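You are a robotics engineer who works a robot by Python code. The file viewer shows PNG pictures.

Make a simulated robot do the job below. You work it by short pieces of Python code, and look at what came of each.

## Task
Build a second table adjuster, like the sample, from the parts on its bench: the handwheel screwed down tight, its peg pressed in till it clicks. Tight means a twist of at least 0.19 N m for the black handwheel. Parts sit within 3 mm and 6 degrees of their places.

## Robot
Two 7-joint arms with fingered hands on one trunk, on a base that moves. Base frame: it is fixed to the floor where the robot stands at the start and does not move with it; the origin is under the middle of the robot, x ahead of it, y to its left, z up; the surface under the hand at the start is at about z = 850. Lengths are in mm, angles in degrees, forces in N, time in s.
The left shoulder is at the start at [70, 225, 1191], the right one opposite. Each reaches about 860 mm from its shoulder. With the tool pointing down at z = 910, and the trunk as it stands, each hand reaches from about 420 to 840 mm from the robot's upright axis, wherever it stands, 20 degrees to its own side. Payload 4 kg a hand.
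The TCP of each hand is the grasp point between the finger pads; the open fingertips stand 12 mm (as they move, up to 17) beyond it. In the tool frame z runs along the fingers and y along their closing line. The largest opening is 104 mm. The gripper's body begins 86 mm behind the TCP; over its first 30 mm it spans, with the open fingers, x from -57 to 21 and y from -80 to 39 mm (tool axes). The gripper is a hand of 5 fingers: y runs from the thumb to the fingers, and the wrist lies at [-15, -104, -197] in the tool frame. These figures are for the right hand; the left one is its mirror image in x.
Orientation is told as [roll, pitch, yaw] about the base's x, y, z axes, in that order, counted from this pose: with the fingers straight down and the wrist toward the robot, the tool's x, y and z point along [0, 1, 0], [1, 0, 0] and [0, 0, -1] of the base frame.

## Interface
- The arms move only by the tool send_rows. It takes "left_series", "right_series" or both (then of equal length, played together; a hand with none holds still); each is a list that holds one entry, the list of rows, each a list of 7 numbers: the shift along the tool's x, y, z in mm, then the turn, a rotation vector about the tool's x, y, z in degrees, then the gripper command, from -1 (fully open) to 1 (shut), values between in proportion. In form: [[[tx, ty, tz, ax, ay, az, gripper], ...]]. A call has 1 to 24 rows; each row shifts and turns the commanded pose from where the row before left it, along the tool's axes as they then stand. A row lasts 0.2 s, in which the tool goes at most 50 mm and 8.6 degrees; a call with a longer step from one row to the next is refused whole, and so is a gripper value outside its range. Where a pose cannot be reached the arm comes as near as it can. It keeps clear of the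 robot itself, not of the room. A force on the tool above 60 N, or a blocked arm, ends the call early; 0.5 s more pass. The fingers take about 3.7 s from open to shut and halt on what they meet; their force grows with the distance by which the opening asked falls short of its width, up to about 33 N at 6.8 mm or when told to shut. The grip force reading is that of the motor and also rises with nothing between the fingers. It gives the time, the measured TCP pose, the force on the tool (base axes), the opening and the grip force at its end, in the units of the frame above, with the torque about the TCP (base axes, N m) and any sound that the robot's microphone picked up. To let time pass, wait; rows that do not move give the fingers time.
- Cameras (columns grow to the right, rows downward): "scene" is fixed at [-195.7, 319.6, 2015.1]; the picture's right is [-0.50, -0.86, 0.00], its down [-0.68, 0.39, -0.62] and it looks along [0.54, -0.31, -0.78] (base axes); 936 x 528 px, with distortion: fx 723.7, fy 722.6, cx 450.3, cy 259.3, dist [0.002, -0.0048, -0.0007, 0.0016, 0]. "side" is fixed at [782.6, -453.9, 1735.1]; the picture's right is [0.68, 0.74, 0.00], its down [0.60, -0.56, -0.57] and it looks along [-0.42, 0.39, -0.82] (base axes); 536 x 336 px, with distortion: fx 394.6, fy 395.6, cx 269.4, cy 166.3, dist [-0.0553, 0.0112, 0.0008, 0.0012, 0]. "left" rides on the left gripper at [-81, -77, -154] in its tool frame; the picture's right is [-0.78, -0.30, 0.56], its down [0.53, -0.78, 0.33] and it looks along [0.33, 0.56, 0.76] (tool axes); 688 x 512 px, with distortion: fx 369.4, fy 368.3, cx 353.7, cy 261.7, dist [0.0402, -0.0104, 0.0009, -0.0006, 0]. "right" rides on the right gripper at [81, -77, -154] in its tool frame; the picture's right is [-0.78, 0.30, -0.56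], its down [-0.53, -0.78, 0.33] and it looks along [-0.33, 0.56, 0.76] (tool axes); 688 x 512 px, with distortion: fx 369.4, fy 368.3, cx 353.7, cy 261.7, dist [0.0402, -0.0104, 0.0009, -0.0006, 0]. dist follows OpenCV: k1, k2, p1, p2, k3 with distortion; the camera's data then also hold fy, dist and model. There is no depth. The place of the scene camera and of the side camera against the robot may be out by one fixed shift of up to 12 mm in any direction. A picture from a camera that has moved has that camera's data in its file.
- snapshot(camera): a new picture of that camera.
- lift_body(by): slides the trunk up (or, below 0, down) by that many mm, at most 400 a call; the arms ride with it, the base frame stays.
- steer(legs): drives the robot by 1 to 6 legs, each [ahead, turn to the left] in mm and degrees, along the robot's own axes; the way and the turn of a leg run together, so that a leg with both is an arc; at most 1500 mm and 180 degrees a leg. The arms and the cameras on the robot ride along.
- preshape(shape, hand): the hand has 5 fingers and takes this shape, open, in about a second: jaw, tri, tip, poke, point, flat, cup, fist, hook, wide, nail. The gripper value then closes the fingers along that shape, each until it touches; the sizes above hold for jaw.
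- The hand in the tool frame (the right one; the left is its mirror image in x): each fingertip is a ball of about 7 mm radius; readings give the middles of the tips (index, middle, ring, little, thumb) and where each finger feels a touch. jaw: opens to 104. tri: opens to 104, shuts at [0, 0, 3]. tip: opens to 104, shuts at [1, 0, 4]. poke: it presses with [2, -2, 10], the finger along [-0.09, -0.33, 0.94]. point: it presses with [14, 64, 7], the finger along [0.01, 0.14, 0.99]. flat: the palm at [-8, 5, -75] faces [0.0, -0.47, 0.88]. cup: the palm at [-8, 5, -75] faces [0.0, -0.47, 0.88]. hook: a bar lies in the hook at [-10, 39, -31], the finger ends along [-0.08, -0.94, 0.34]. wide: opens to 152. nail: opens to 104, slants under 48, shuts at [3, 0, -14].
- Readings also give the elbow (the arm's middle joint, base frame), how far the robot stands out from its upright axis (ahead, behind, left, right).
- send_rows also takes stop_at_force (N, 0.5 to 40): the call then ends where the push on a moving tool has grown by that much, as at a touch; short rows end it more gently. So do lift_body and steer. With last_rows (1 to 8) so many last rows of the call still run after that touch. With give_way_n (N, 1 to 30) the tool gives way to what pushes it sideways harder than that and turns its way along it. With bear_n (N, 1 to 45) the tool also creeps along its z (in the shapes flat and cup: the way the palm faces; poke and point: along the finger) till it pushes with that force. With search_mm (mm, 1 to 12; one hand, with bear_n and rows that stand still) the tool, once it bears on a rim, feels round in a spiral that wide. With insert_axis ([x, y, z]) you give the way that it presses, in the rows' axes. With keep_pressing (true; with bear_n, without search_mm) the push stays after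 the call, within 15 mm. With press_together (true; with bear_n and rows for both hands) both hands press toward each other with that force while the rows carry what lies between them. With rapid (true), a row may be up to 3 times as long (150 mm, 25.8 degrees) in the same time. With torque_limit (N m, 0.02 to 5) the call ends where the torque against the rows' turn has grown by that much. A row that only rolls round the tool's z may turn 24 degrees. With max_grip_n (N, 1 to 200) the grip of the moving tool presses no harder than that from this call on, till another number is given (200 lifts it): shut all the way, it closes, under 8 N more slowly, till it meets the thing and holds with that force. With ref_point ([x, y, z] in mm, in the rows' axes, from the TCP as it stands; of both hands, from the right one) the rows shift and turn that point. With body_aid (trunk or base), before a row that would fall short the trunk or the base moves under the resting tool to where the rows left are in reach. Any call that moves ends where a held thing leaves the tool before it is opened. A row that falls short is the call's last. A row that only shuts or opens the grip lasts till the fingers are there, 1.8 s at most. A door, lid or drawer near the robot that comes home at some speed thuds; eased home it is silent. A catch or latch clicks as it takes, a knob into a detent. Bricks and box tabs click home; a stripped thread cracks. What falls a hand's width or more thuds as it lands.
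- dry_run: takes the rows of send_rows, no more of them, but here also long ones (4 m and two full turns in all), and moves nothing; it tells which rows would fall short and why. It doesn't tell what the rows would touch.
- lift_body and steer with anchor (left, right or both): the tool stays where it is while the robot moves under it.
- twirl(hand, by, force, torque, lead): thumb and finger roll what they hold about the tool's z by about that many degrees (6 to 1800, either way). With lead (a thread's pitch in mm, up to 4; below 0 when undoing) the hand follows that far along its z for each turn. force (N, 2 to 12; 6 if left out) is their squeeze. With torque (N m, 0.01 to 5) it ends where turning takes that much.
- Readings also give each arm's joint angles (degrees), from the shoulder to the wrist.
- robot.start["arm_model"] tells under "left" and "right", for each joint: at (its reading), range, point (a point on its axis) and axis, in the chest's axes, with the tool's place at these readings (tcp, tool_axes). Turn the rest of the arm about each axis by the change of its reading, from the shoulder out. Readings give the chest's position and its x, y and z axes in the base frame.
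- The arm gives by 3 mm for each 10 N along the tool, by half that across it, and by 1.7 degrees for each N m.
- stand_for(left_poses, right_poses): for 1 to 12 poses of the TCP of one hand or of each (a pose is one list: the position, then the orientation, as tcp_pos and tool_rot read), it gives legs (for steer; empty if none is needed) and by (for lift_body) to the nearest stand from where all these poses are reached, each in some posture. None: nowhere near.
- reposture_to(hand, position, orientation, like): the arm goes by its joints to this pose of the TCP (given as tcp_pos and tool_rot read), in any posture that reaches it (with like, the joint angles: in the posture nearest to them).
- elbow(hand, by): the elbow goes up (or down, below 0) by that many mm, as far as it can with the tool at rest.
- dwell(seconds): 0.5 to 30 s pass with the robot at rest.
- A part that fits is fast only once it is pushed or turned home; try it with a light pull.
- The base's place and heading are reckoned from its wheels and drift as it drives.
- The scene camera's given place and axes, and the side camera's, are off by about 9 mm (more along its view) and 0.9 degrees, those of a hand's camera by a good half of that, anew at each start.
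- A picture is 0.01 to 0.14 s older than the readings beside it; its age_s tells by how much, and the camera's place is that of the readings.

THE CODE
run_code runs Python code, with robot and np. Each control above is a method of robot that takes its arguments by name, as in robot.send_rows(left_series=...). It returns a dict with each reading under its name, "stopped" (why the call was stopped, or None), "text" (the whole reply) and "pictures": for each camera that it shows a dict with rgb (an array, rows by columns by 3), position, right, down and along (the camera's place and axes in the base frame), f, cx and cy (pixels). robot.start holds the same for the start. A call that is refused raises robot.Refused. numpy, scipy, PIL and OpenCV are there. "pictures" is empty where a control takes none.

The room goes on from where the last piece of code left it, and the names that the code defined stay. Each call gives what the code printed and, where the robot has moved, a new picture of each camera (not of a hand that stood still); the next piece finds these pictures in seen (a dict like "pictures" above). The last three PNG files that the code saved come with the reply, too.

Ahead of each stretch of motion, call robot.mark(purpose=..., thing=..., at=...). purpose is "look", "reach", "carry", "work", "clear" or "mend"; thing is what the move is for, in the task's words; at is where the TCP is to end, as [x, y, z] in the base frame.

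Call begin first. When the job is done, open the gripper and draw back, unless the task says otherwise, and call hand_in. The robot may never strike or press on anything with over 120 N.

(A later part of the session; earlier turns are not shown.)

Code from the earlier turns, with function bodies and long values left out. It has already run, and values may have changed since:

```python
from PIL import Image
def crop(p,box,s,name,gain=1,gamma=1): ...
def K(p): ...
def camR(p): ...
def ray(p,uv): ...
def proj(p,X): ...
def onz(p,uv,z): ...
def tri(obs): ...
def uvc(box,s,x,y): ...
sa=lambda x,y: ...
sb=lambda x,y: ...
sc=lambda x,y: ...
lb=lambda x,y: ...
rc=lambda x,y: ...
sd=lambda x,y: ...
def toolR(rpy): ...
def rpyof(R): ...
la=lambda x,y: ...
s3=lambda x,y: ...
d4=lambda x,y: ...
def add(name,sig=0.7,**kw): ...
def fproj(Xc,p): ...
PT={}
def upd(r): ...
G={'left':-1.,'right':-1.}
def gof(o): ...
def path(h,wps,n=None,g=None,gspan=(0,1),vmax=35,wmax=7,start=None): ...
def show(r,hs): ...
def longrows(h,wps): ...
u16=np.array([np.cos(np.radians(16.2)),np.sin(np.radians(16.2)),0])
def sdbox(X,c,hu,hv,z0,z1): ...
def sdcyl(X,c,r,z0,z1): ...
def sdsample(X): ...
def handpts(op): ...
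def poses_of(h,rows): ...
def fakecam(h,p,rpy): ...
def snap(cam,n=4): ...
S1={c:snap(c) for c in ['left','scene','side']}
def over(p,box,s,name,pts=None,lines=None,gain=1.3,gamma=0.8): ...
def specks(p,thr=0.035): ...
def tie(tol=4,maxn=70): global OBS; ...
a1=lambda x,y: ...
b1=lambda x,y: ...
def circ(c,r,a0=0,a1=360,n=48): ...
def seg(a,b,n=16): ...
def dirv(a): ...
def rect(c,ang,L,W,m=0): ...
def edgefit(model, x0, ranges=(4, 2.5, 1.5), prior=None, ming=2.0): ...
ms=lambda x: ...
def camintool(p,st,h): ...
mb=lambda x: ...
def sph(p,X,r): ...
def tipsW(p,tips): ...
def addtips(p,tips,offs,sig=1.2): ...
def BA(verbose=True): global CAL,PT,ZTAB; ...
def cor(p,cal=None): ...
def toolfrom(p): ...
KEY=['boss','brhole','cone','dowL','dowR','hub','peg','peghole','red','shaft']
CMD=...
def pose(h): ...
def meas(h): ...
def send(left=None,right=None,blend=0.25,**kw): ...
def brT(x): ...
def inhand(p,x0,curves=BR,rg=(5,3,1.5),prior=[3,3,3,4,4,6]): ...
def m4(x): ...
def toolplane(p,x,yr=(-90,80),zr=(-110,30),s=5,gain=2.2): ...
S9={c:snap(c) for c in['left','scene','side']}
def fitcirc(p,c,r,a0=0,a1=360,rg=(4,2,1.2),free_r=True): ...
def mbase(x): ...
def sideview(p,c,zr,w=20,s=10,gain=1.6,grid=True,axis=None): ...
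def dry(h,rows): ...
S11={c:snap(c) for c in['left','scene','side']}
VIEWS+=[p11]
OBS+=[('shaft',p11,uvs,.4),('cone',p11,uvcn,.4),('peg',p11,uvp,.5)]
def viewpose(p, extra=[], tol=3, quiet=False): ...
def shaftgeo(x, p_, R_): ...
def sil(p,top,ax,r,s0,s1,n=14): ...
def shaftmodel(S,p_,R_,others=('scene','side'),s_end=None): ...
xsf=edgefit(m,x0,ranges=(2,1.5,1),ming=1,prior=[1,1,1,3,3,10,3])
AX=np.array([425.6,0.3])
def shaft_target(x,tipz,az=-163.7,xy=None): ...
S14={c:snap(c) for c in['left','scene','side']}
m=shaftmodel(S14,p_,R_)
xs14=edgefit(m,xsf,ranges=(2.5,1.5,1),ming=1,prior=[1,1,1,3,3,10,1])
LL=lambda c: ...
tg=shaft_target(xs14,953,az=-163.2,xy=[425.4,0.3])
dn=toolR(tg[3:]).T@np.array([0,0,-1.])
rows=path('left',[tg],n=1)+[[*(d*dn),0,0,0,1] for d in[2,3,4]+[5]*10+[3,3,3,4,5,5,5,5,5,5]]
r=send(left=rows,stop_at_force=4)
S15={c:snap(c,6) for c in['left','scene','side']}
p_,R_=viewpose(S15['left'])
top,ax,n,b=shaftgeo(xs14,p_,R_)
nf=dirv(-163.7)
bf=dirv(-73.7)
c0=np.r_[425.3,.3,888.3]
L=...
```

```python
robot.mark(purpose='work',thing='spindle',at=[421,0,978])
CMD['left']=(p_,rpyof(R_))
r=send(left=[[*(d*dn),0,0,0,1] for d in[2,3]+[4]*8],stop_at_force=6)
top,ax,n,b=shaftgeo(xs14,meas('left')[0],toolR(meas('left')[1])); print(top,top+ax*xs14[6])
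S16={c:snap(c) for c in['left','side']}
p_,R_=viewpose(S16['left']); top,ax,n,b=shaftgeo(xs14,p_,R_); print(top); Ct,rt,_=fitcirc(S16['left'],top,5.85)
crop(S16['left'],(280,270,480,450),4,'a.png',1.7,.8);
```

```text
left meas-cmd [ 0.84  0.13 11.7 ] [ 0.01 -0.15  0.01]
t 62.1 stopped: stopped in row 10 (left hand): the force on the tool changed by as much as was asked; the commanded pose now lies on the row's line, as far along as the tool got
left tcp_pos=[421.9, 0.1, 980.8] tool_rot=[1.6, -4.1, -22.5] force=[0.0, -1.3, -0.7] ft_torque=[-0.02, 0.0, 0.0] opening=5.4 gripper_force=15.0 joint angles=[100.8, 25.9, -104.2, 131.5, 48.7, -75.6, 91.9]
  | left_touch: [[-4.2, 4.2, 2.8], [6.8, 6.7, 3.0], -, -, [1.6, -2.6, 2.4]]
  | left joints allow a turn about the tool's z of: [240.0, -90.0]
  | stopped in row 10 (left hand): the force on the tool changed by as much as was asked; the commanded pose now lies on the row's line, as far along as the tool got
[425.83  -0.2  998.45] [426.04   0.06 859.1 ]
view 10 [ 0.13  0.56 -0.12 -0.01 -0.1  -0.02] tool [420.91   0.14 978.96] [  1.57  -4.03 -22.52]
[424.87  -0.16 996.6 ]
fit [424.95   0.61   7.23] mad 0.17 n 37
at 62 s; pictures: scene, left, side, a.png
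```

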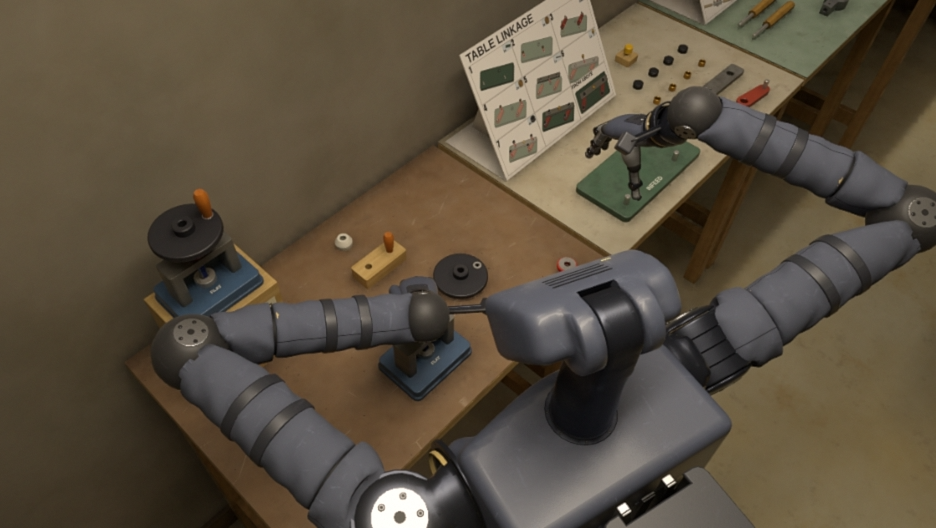

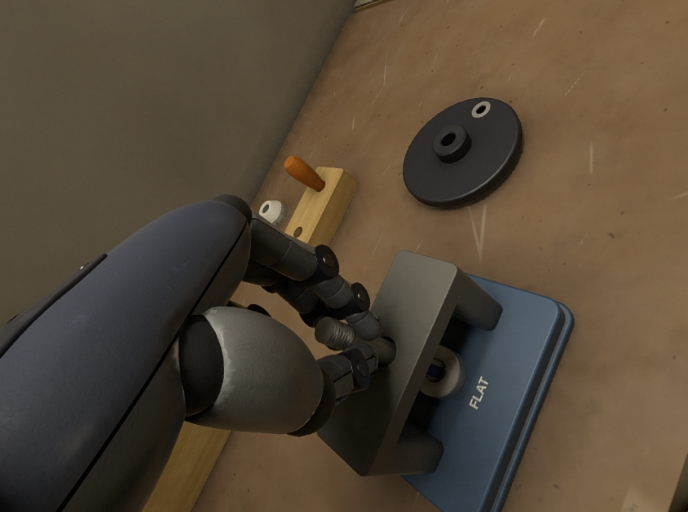

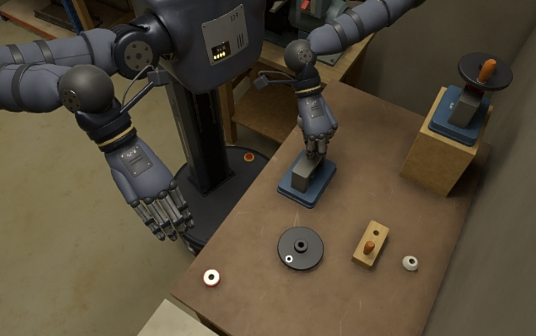

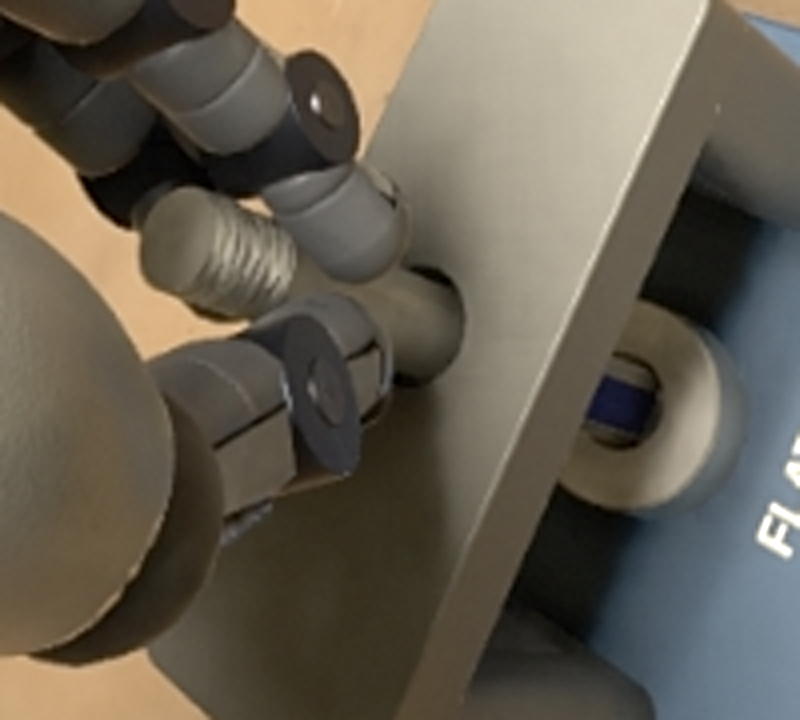

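```python
CMD['left']=(np.array([421.3,0.1,979.6]),np.array([1.6,-4.05,-22.5]))
print('wall u',PT['T_c1']@u16,[onz(cor(S11['left']),uv,ZTAB)@u16 for uv in((688,2),(400,213))])
PC=(PT['pl_top2']+PT['pl_top3'])/2; print(PC)
shub=onz(cor(S1['scene']),uvc((130,170),5,262,267),PC[2]+100+34+30); print(shub)
Image.fromarray(np.hstack([sideview(S1['left'],shub,(1060,1210),40,7,gain=2.2),sideview(S9['left'],PT['hub'],(800,950),60,7),sideview(S9['left'],PT['cone'],(800,950),22,7,gain=1.1)])).save('a.png')
dry('left',longrows('left',[[423,0,1025,0,0,-22],[700,15,980,0,0,-20],[755,12,900,0,0,-20],[755,12,860,0,0,-20],[755,12,900,0,0,-20],[640,90,1010,0,0,-20],[425,0,1015,0,0,-20],[425,0,970,0,0,-20]]))
for y0,y1 in((0,20),(0,45),(20,45),(20,70)):
    print(y0,y1); dry('right',longrows('right',[[469,-355,900,0,0,y0],[469,-355,860,0,0,y0],[469,-340,900,0,0,y0],[440,-150,1015,0,0,(y0+y1)/2],[425,0,1015,0,0,y1],[425,0,960,0,0,y1],[425,0,1025,0,0,y1],[554,-153,930,0,0,y0],[554,-153,875,0,0,y0],[425,0,1030,0,0,y1],[670,-54,960,0,0,y1],[670,-54,915,0,0,y1]]))
```

```text
wall u 806.3698231531769 [np.float64(807.317666836577), np.float64(808.499334261329)]
[ 620.76  295.97 1037.67]
[ 626.69  295.7  1201.67]
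every row is in reach
0 20
every row is in reach
0 45
every row is in reach
20 45
every row is in reach
20 70
every row is in reach
at 62 s; pictures: scene, side, a.png
```

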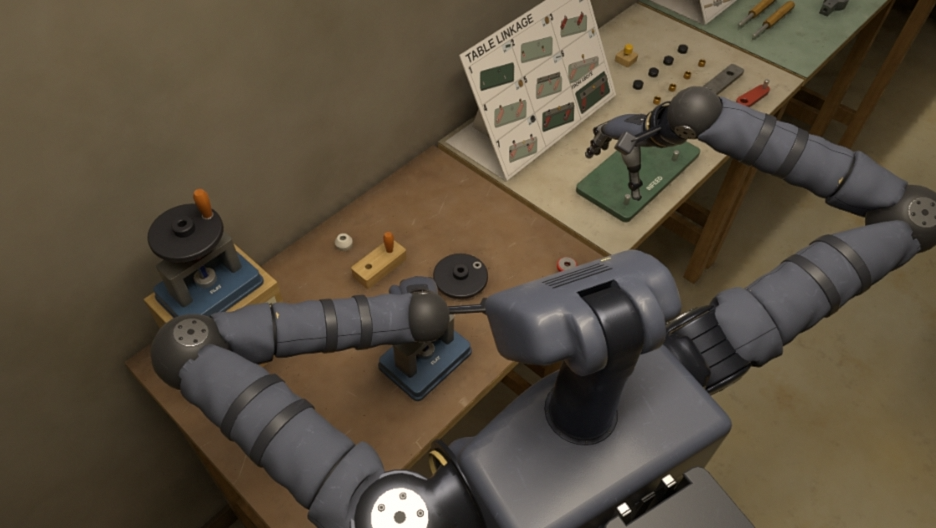

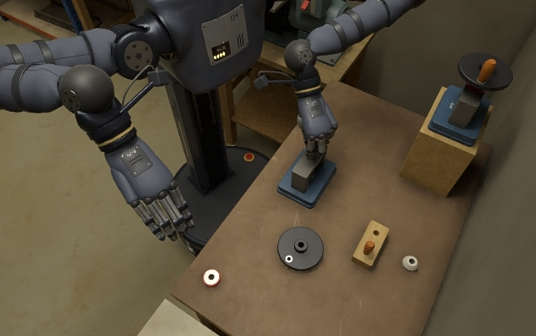

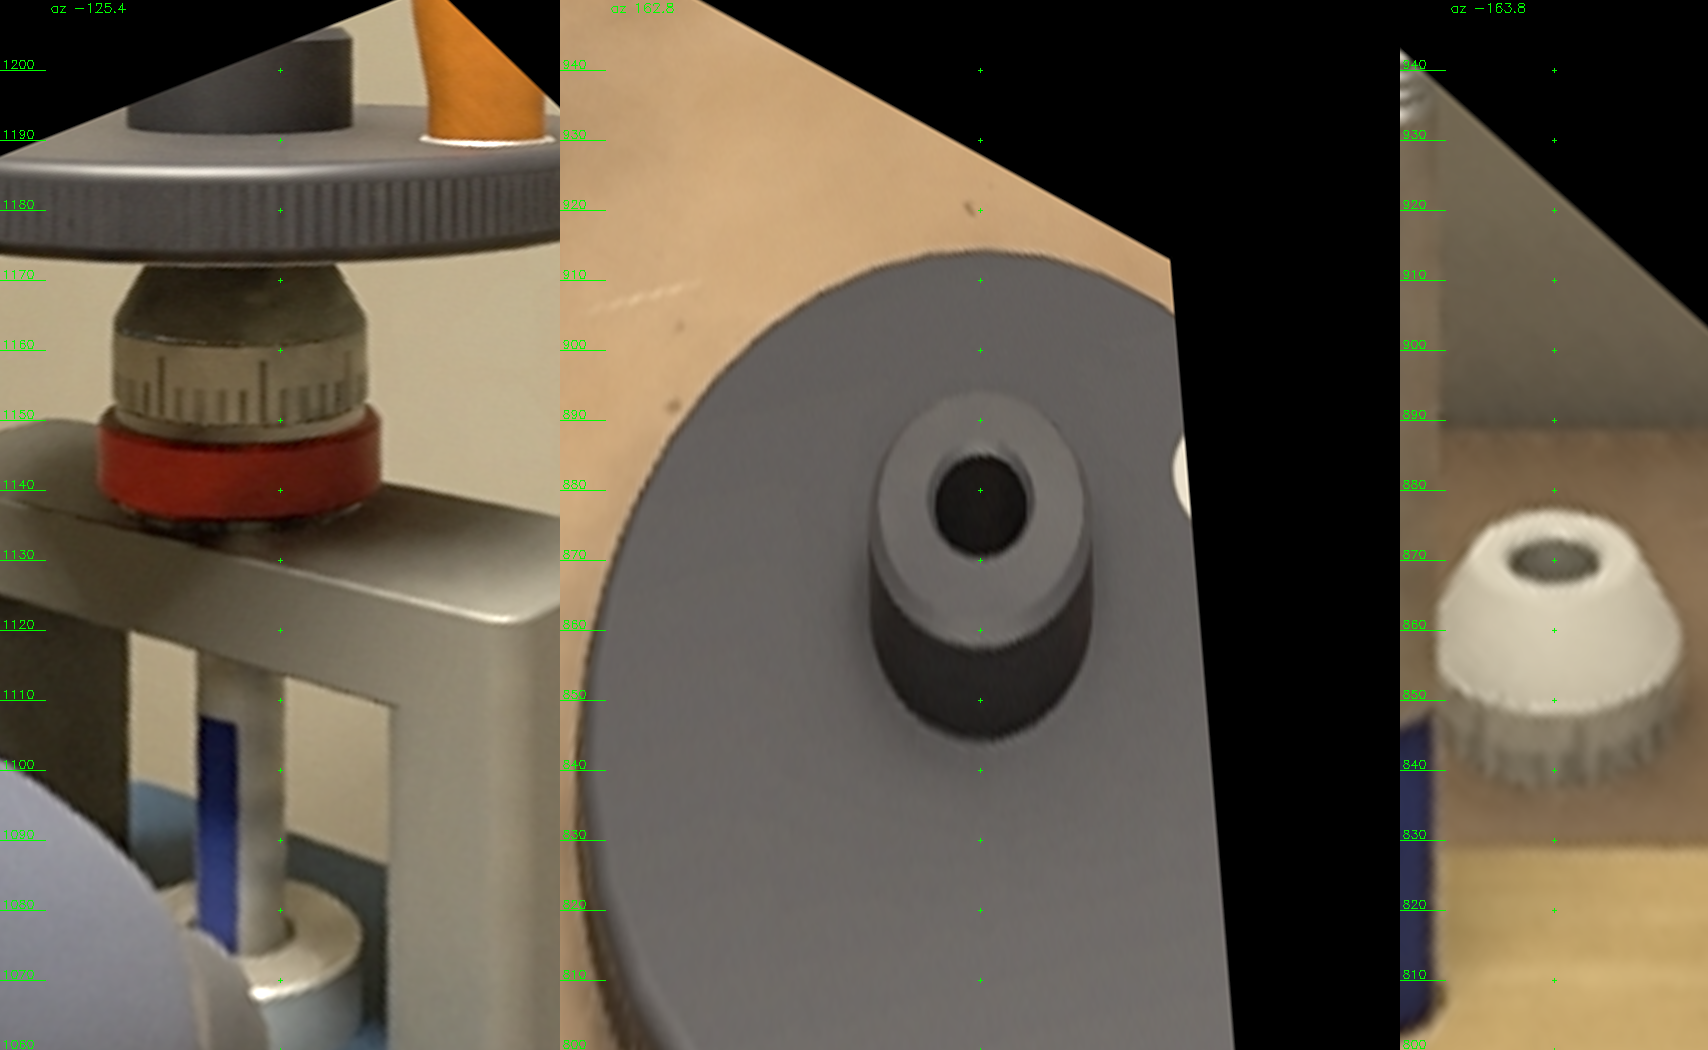

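```python
robot.mark(purpose='clear',thing='spindle',at=[424,0,1022])
r=send(left=[[0,0,0,0,0,0,gof(60)]],blend=.3); print(r['left_fingertips'])
if r['left_opening']>45:
    robot.mark(purpose='reach',thing='dial',at=[754.8,11.7,860])
    rows=path('left',[[423,0,1005,1,-3,-22],[440,1,1024,1,-2,-22],[520,5,1022,0,0,-21],[700,12,955,0,0,-20],[754.5,11.8,892,0,0,-20]],n=16)
    for p,R,o in poses_of('left',rows): print(p)
    r=send(left=rows); print(r['left_fingertips'])
```

```text
left meas-cmd [-0.1  1.3  1.5] [ 0.   -0.05 -0.  ]
t 63.8 stopped: None
left tcp_pos=[421.2, 1.4, 981.1] tool_rot=[1.6, -4.1, -22.5] force=[0.5, 0.7, -0.4] ft_torque=[-0.02, 0.03, -0.01] opening=58.7 gripper_force=0.0 joint angles=[100.8, 26.0, -104.2, 131.5, 48.7, -75.7, 92.0]
  | left_mean force: [-0.51, -0.26, 0.04]
  | right_mean force: [0.01, 0.1, 0.16]
  | left joints allow a turn about the tool's z of: [240.0, -90.0]
[[-9.3, 37.0, 2.3], [9.1, 36.1, 3.8], [24.7, -7.5, -55.8], [36.4, -9.0, -62.1], [-0.1, -38.8, 2.9]]
[421.85   0.07 994.78]
[ 425.77    0.14 1012.08]
[ 443.47    1.19 1023.99]
[ 467.56    2.47 1023.66]
[ 497.65    3.96 1022.84]
[ 528.35    5.38 1021.47]
[ 559.7     6.87 1016.73]
[ 591.91    8.44 1007.99]
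[623.55   9.9  996.14]
[653.19  11.06 982.33]
[679.64  11.79 967.79]
[702.03  12.   953.61]
[720.35  11.99 937.44]
[735.07  11.95 919.99]
[746.4   11.88 904.22]
[754.5  11.8 892. ]
left meas-cmd [-0.9 -1.6 -0.9] [-0.1  0.  -0.2]
t 67.4 stopped: None
left tcp_pos=[753.6, 10.2, 891.1] tool_rot=[-0.1, 0.0, -20.2] force=[-0.5, 0.8, 0.4] ft_torque=[-0.02, 0.0, 0.02] opening=59.2 gripper_force=0.2 joint angles=[82.4, 2.2, -96.3, 36.2, 78.7, -44.4, 20.3]
  | left joints allow a turn about the tool's z of: [20.0, -40.0]
[[-9.3, 37.0, 2.3], [9.1, 36.1, 3.8], [24.7, -7.5, -55.8], [36.4, -9.0, -62.1], [-0.1, -38.8, 2.9]]
at 67 s; pictures: scene, left, side
```

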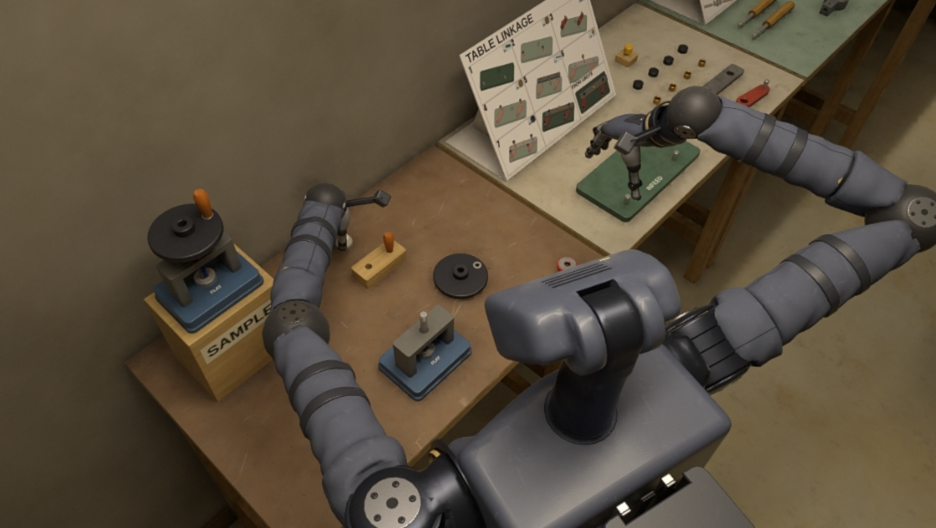

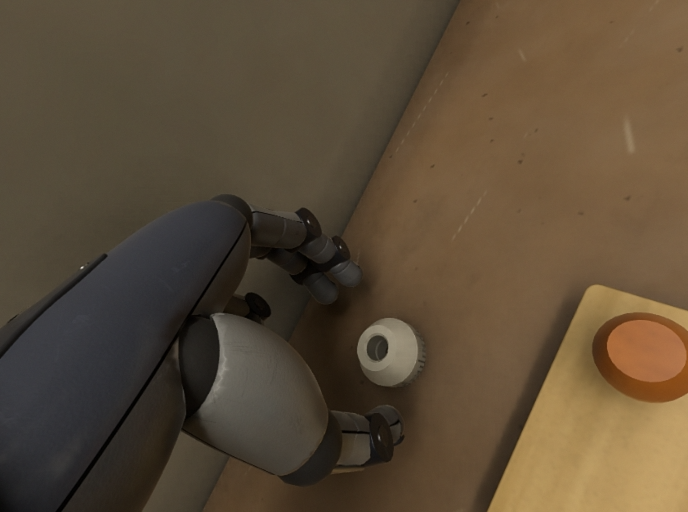

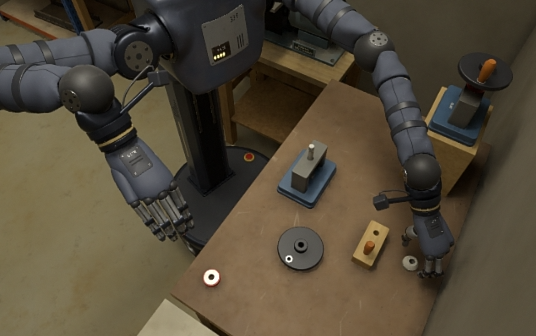

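```python
S17={c:snap(c) for c in['left','scene','side']}
robot.mark(purpose='reach',thing='red bearing',at=[469.2,-354.6,860])
r=upd(robot.preshape(shape='tri',hand='right')); G['right']=-1
rows=path('right',[[462,-356,980,0,0,17],[469.2,-354.6,890,0,0,20]],n=12,g=gof(62),gspan=(0,.85))
r=send(right=rows); print(r['right_fingertips'])
```

```text
right meas-cmd [0.9 0.  0.5] [ 0.1  0.2 -0. ]
t 71.1 stopped: None
right tcp_pos=[470.1, -354.6, 890.5] tool_rot=[0.1, 0.2, 20.0] force=[1.0, 0.1, -0.5] ft_torque=[0.02, 0.0, -0.04] opening=63.4 gripper_force=0.1 joint angles=[-41.7, 106.6, 13.7, 116.7, 66.1, -24.2, 32.8]
  | right joints allow a turn about the tool's z of: [150.0, 0.0]
[[8.1, 38.3, 4.4], [-10.0, 37.8, 3.7], [-24.8, -7.3, -55.3], [-37.4, -7.8, -61.8], [-1.9, -38.1, 3.3]]
at 71 s; pictures: scene, right, side
```

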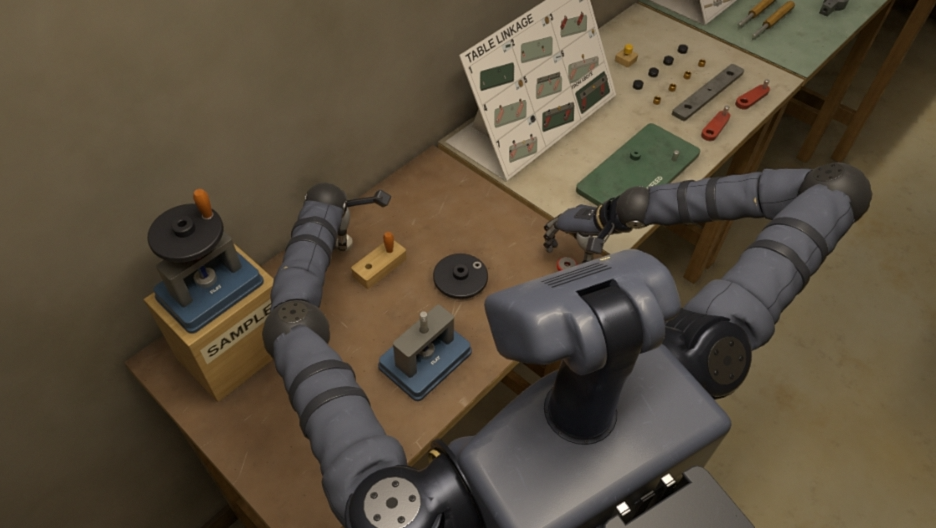

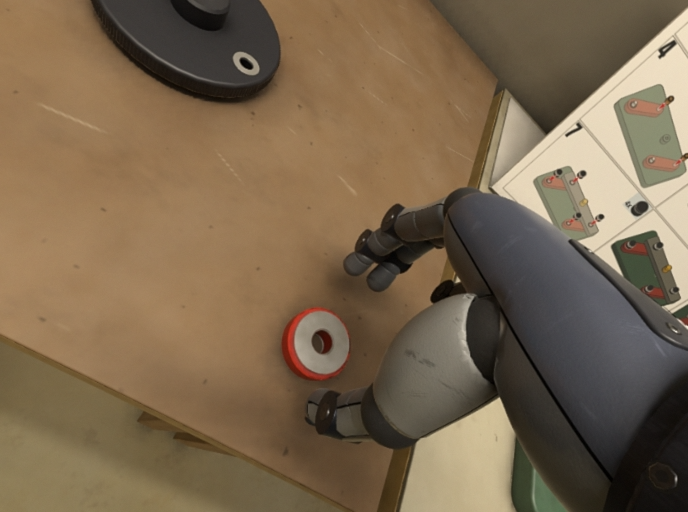

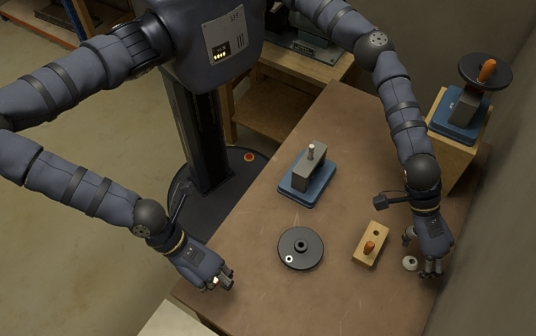

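```python
S18={c:snap(c) for c in['right']}
p17=S17['left']; p18=S18['right']; viewpose(p17); viewpose(p18)
Cc,rc_,uvcn=fitcirc(p17,PT['cone'],6.6,rg=(3,2,1.2)); Cp,rp_,uvp=fitcirc(p17,PT['peg'],7.05,rg=(5,3,1.5)); Cr,rr,uvr=fitcirc(p18,PT['red'],6.6,rg=(4,2,1.2))
OBS+=[('cone',p17,uvcn,.4),('peg',p17,uvp,.7),('red',p18,uvr,.4)]
for c in('scene','side'):
    C,r_,uv=fitcirc(S17[c],[425.3,.3,997],5.9,rg=(1.5,1)); OBS.append(('sh2',S17[c],uv,.4))
for p in(S14['left'],S16['left']):
    C,r_,uv=fitcirc(p,PT['peghole'],8.5,rg=(2,1)); OBS.append(('peghole',p,uv,.4))
VIEWS+=[S14['left'],S16['left'],p17,p18]; tie(3,90); BA(KEY+['bh2','sh2'])
for p in(p17,p18): print(toolfrom(p)[0],rpyof(toolfrom(p)[1]))
Image.fromarray(np.hstack([over(p17,(320,280,470,430),5,'a.png',PT,[circ(PT['cone'],6.6)]),over(p18,(240,280,390,430),5,'a.png',PT,[circ(PT['red'],6.6),circ(PT['red'],18.3)])])).save('a.png')
```

```text
view 12 [-0.13  0.69 -0.15 -0.06  0.02  0.09] tool [754.11  12.55 889.88] [ -0.04   0.08 -20.11]
view 2 [ 0.61  0.11  0.84 -0.06  0.05  0.04] tool [ 470.38 -354.13  889.65] [ 0.15  0.23 20.03]
fit [754.74  11.63   6.56] mad 0.1 n 50
fit [670.2  -53.97   7.02] mad 0.09 n 50
fit [ 468.51 -354.84    6.57] mad 0.09 n 51
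fit [425.31  -0.05   5.84] mad 0.01 n 51
fit [424.57  -0.07   6.07] mad 0.04 n 51
fit [ 557.13 -194.1     8.55] mad 0.09 n 51
fit [ 557.37 -194.29    8.56] mad 0.12 n 51
specks [31, 35, 26, 17, 14, 30, 28, 18, 18, 24, 45, 38, 20, 39] ties 90 [30, 34, 22, 15, 11, 28, 26, 16, 17, 22, 33, 27, 16, 26]
cost 56.8 n 596 zt 848.5 0.84
scene [ 3.83 -2.35  0.17  0.07  0.29  0.05] [4.31 4.86 2.73 0.2  0.18 0.11]
side [-3.95 -0.16 -6.85 -0.1  -0.19 -0.3 ] [4.   4.13 2.16 0.25 0.24 0.15]
left [ 0.26 -2.93  9.75  0.36 -0.21  0.46] [0.32 0.35 0.65 0.07 0.07 0.08]
right [ 1.69 -0.3   0.28 -0.36 -0.12  0.06] [0.57 0.55 0.91 0.11 0.12 0.11]
 view left [-0.33  0.32 -0.89 -0.03 -0.01  0.03]
 view left [-0.14  0.75  0.16  0.01 -0.04  0.03]
 view left [ 0.93 -0.14 -0.57 -0.05  0.04  0.02]
bh2 [425.22   0.16 948.56] [0.9  0.89 1.53]
boss [425.47   0.26 888.35] [0.93 0.87 1.64]
brhole [528.13 199.11 920.89] [0.49 0.76 1.2 ]
cone [754.52  11.36 869.75] [0.79 0.63 0.94]
dowL [412.36  45.94 884.66] [0.93 0.9  1.43]
dowR [438.93 -46.44 884.67] [0.91 0.85 1.43]
hub [ 553.48 -153.04  878.06] [0.71 0.48 0.97]
peg [669.83 -54.23 927.41] [0.64 0.51 1.04]
peghole [ 556.5  -193.99  864.93] [0.73 0.53 0.99]
red [ 468.77 -354.94  860.93] [0.93 0.75 1.44]
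sh2 [424.75  -0.15 997.56] [0.9  0.93 1.47]
shaft [653.58   1.06 987.21] [0.59 0.52 0.83]
  outlier left T_a66 [-0.33 -1.14]
[753.88  12.22 889.86] [ -0.08   0.09 -20.1 ]
[ 470.16 -354.02  889.95] [ 0.15  0.25 20.07]
at 71 s; pictures: a.png
```

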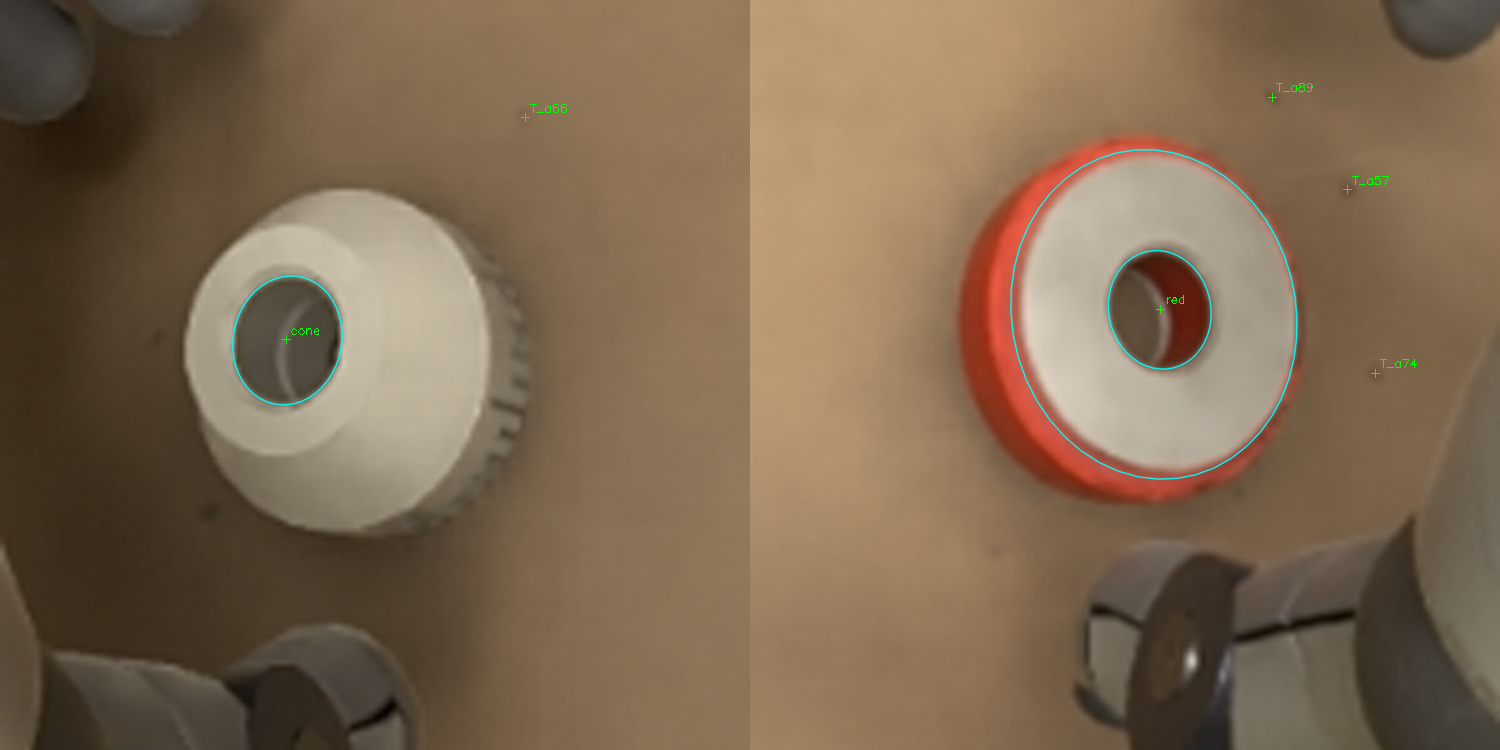

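```python
p_,R_=toolfrom(p18); CMD['right']=(p_,rpyof(R_))
gr=np.r_[PT['red'][:2],866]+0.6*dirv(110)-0.5*dirv(20)
rows=path('right',[[*gr,0,0,20]],n=4)+[[0,0,d,0,0,0,G['right']] for d in(2.5,1.5,1.5,1.5,1.5)]
r=send(right=rows,stop_at_force=2.5); print(r['right_fingertips'])
```

```text
right meas-cmd [ 1.2  -0.86  5.2 ] [-0.3 -0.2  0. ]
t 73.3 stopped: stopped in row 8 (right hand): the force on the tool changed by as much as was asked; the commanded pose now lies on the row's line, as far along as the tool got
right tcp_pos=[469.3, -355.4, 862.7] tool_rot=[-0.3, -0.2, 20.0] force=[0.4, 0.1, 0.5] ft_torque=[0.0, -0.01, 0.02] opening=62.6 gripper_force=0.0 joint angles=[-51.1, 106.3, 18.6, 115.4, 56.2, -21.9, 40.2]
  | right_touch: [-, -, -, -, [4.0, -43.6, 11.5]]
  | right joints allow a turn about the tool's z of: [130.0, -10.0]
  | stopped in row 8 (right hand): the force on the tool changed by as much as was asked; the commanded pose now lies on the row's line, as far along as the tool got
[[8.1, 38.3, 4.4], [-10.0, 37.8, 3.7], [-24.8, -7.3, -55.3], [-37.4, -7.8, -61.8], [-0.3, -38.5, 3.5]]
at 73 s; pictures: scene, right, side
```

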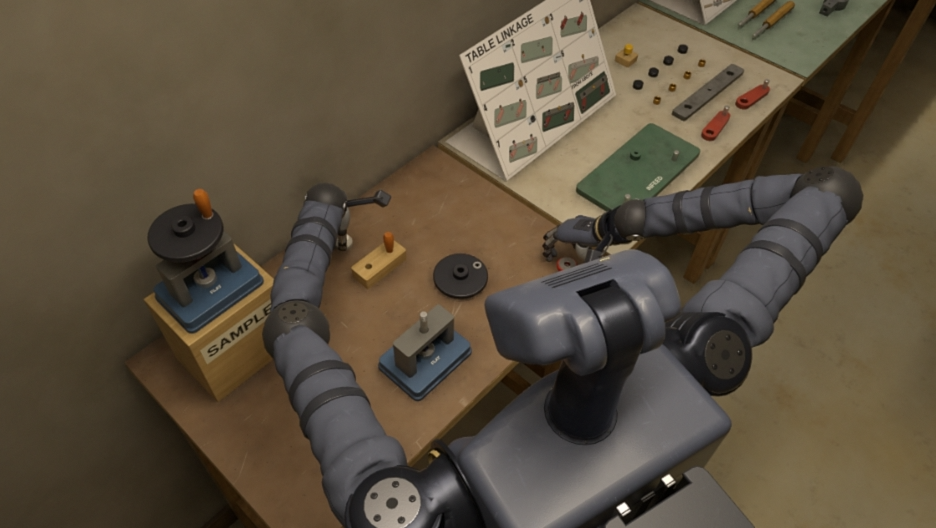

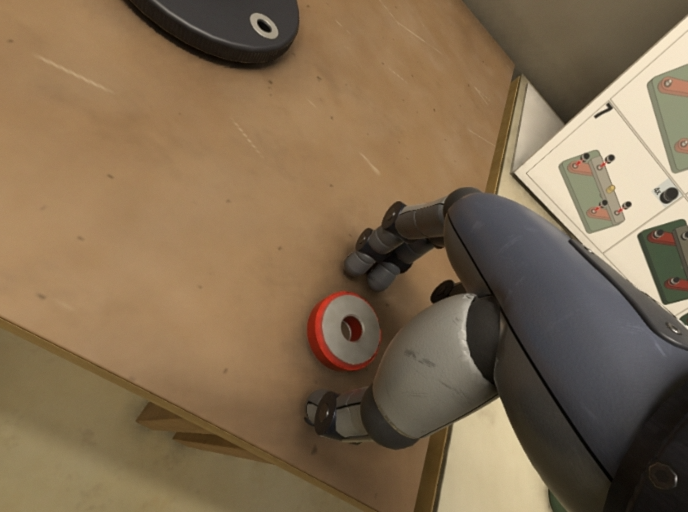

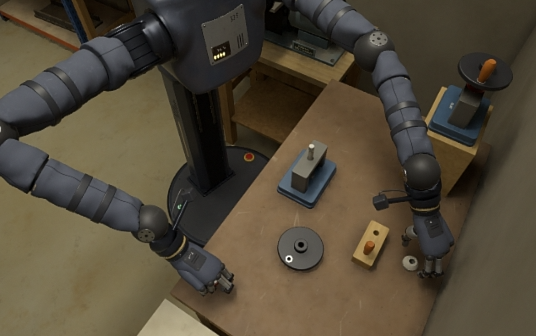

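```python
p=snap('right'); p_,R_=viewpose(p); print(R_.T@(PT['red']-p_))
r=send(right=[[0,0,0,0,0,0,1]],max_grip_n=8,bear_n=2); print(r['right_fingertips'])
S19={'right':snap('right')}; p_,R_=viewpose(S19['right']); CMD['right']=(p_,rpyof(R_))
robot.mark(purpose='carry',thing='red bearing',at=[425,0,962])
r=send(right=[[0,0,-d,0,0,0,1] for d in(4,7,7)]); print(r['right_fingertips'])
S20={c:snap(c) for c in['right']}
Image.fromarray(np.hstack([crop(s['right'],(280,250,440,430),5,'a.png',1.3,.8) for s in(S19,S20)])).save('a.png')
```

```text
view 17 [ 1.14  0.19 -0.64  0.05  0.02  0.03] tool [ 467.75 -354.58  861.56] [-0.21 -0.07 20.02]
[-0.68  0.84  0.63]
right meas-cmd [-0.1  0.4 -0.1] [-0. -0.  0.]
t 75.4 stopped: None
right tcp_pos=[469.2, -355.0, 862.6] tool_rot=[-0.3, -0.2, 20.0] force=[-0.9, 0.0, 3.8] ft_torque=[-0.02, 0.09, -0.03] opening=32.9 gripper_force=7.6 joint angles=[-51.2, 106.5, 18.6, 115.4, 56.2, -21.9, 40.4]
  | right_touch: [[9.0, 17.0, 4.7], [-7.3, 15.5, 4.0], -, -, [1.4, -25.1, 5.3]]
  | right joints allow a turn about the tool's z of: [130.0, -10.0]
[[8.0, 21.1, 4.0], [-9.0, 19.7, 4.2], [-24.6, -7.3, -60.0], [-36.1, -7.8, -66.1], [0.2, -27.6, 3.6]]
view 17 [ 1.06  0.18 -0.8   0.04  0.03  0.01] tool [ 467.6  -354.26  861.58] [-0.22 -0.02 20.02]
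right meas-cmd [-0.07 -0.1  -0.48] [-0.08 -0.28 -0.02]
t 76.4 stopped: None
right tcp_pos=[467.5, -354.3, 879.1] tool_rot=[-0.3, -0.3, 20.0] force=[-0.2, 0.1, -0.7] ft_torque=[0.0, 0.02, -0.02] opening=32.7 gripper_force=8.3 joint angles=[-44.6, 105.6, 15.1, 116.9, 61.1, -23.8, 36.0]
  | right_touch: [[8.3, 15.8, 3.6], [-7.1, 15.9, 4.1], -, -, [0.5, -22.1, 2.7]]
  | right joints allow a turn about the tool's z of: [150.0, 0.0]
[[8.4, 20.2, 4.4], [-7.6, 19.7, 3.8], [-25.1, -4.7, -64.8], [-36.8, -6.2, -71.2], [0.2, -27.6, 3.6]]
at 76 s; pictures: scene, right, side, a.png
```

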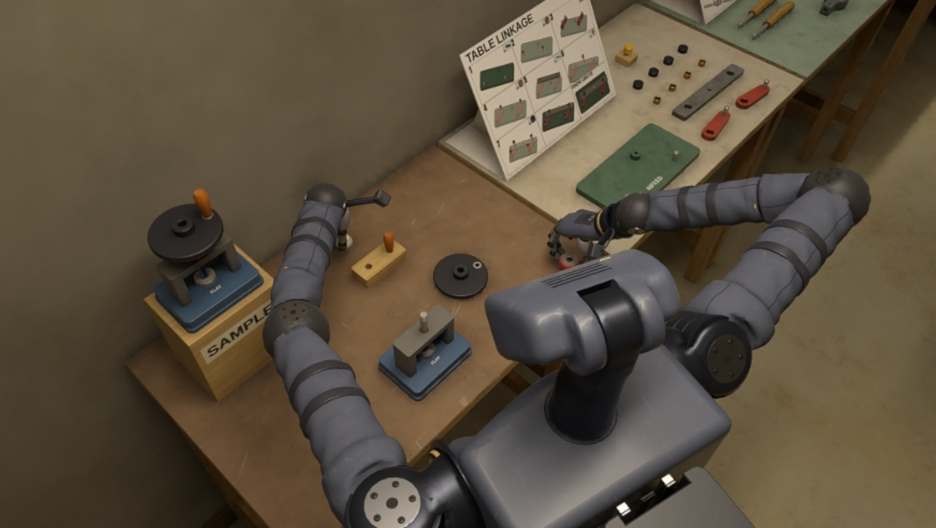

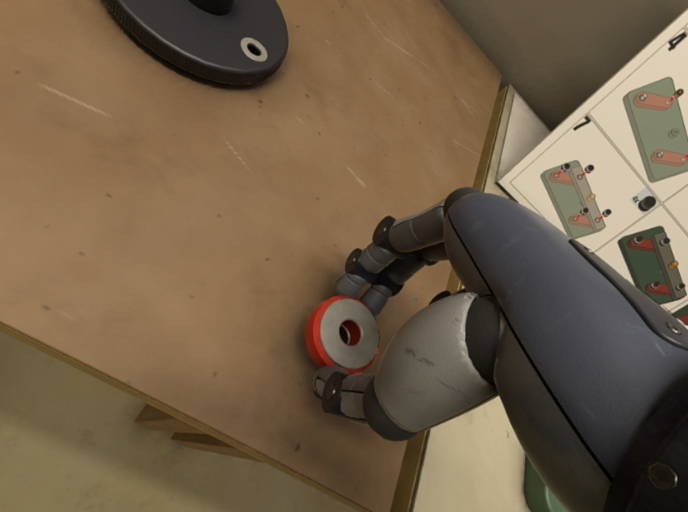

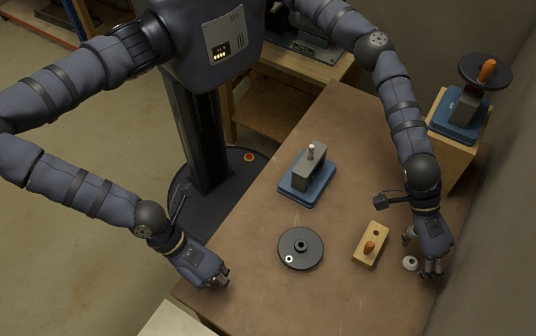

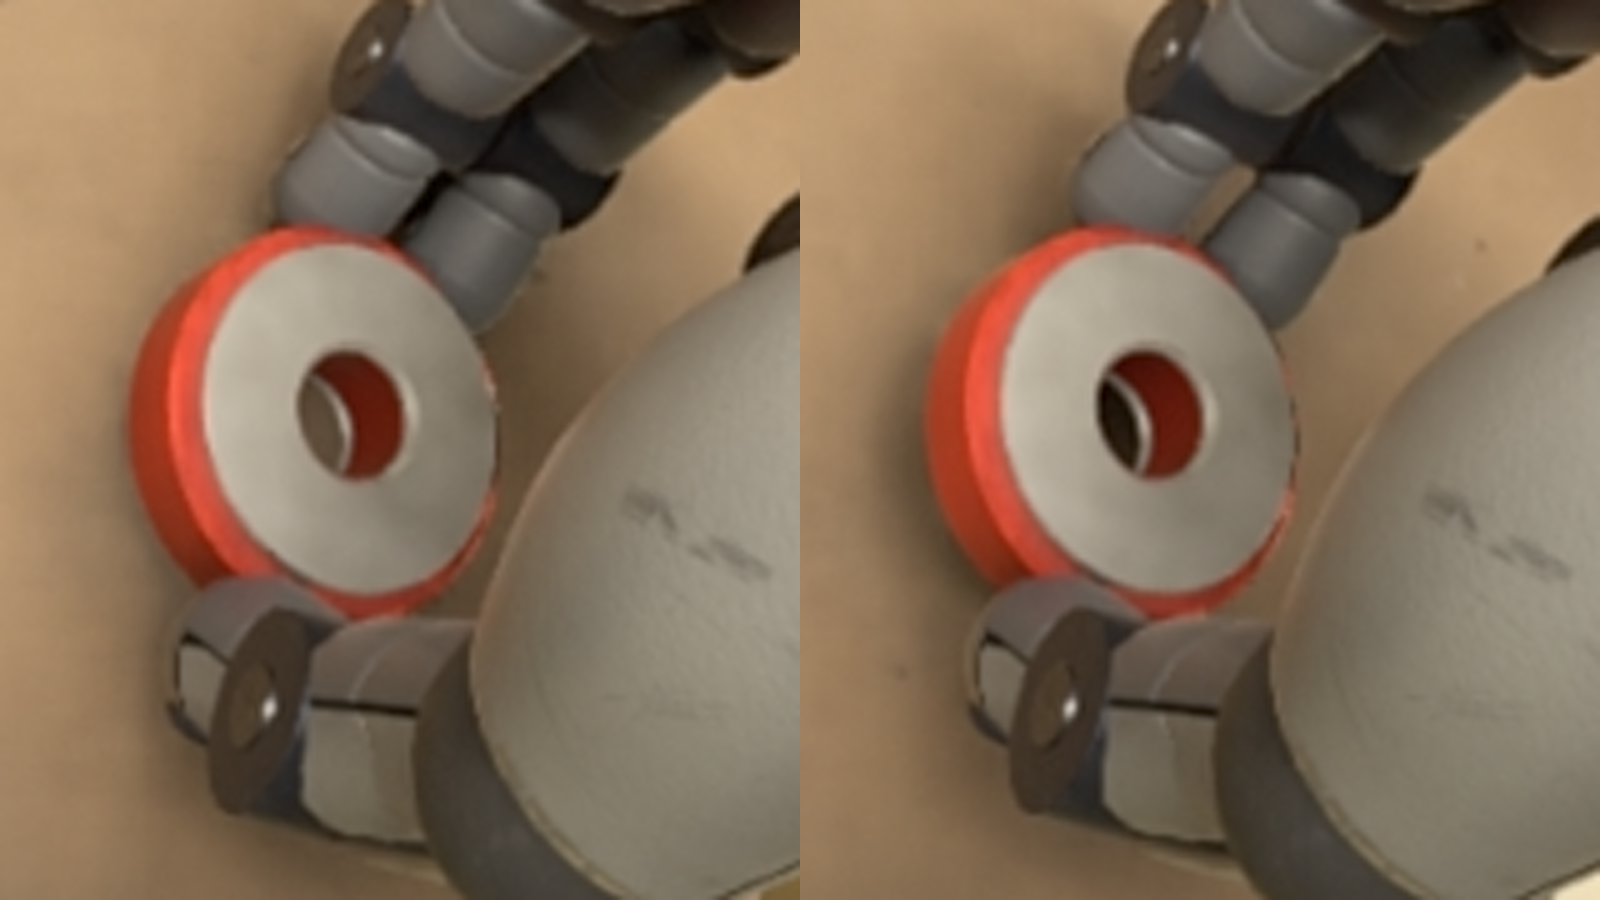

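```python
def intool(p,ztool,r0,xy0=(0,0),a0=0,a1=360,rg=(5,2.5,1.2)):
    p_,R_=toolfrom(p)
    return edgefit(lambda x:[(p,circ([x[0],x[1],ztool],x[2],a0,a1)@R_.T+p_)],[*xy0,r0],ranges=rg,ming=1)
intool(S19['right'],0.6,17.4,(0.5,-1.5)); xr=intool(S20['right'],0.6,17.4,(0.5,-1.5))
AX=np.array([425.1,0.1])
rows=path('right',[[466,-335,925,0,0,23],[448,-160,1020,0,0,40],[432,-22,1027,0,0,50]],n=15)
dry('right',rows)
r=send(right=rows); print(r['right_fingertips'])
S21={c:snap(c) for c in['right','scene','side']}; p21=S21['right']; viewpose(p21)
xr=intool(p21,0.6,17.4,xr[:2])
over(p21,(120,220,440,512),4,'a.png',PT,[circ(PT['sh2'],5.9)]+rect([*AX,948.5],106.3,115.6,41.6));
```

```text
fit [-1.37 -1.05 17.64] mad 0.17 n 47
fit [-1.15 -1.12 17.6 ] mad 0.19 n 48
every row is in reach
right meas-cmd [ 2.1 -0.4  0.4] [ 0.2 -0.1 -0.2]
t 79.9 stopped: None
right tcp_pos=[434.1, -22.4, 1027.4] tool_rot=[0.2, -0.1, 49.8] force=[0.0, -0.3, -0.8] ft_torque=[0.01, -0.01, -0.01] opening=32.7 gripper_force=8.1 joint angles=[-55.2, 146.8, 59.1, 125.5, 79.0, -37.2, 50.1]
  | right_touch: [[7.4, 16.3, 3.8], [-6.9, 16.0, 4.4], -, -, [1.3, -22.1, 3.4]]
  | right joints allow a turn about the tool's z of: [20.0, -50.0]
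[[8.4, 20.2, 4.4], [-7.6, 19.7, 3.8], [-24.6, -4.5, -66.7], [-36.8, -6.2, -71.2], [0.2, -27.6, 3.6]]
view 23 [-0.47  0.19  0.06  0.09 -0.01 -0.03] tool [ 432.78  -22.73 1027.7 ] [ 0.24  0.14 49.82]
fit [-1.26 -1.04 17.69] mad 0.2 n 47
at 80 s; pictures: scene, right, side, a.png
```

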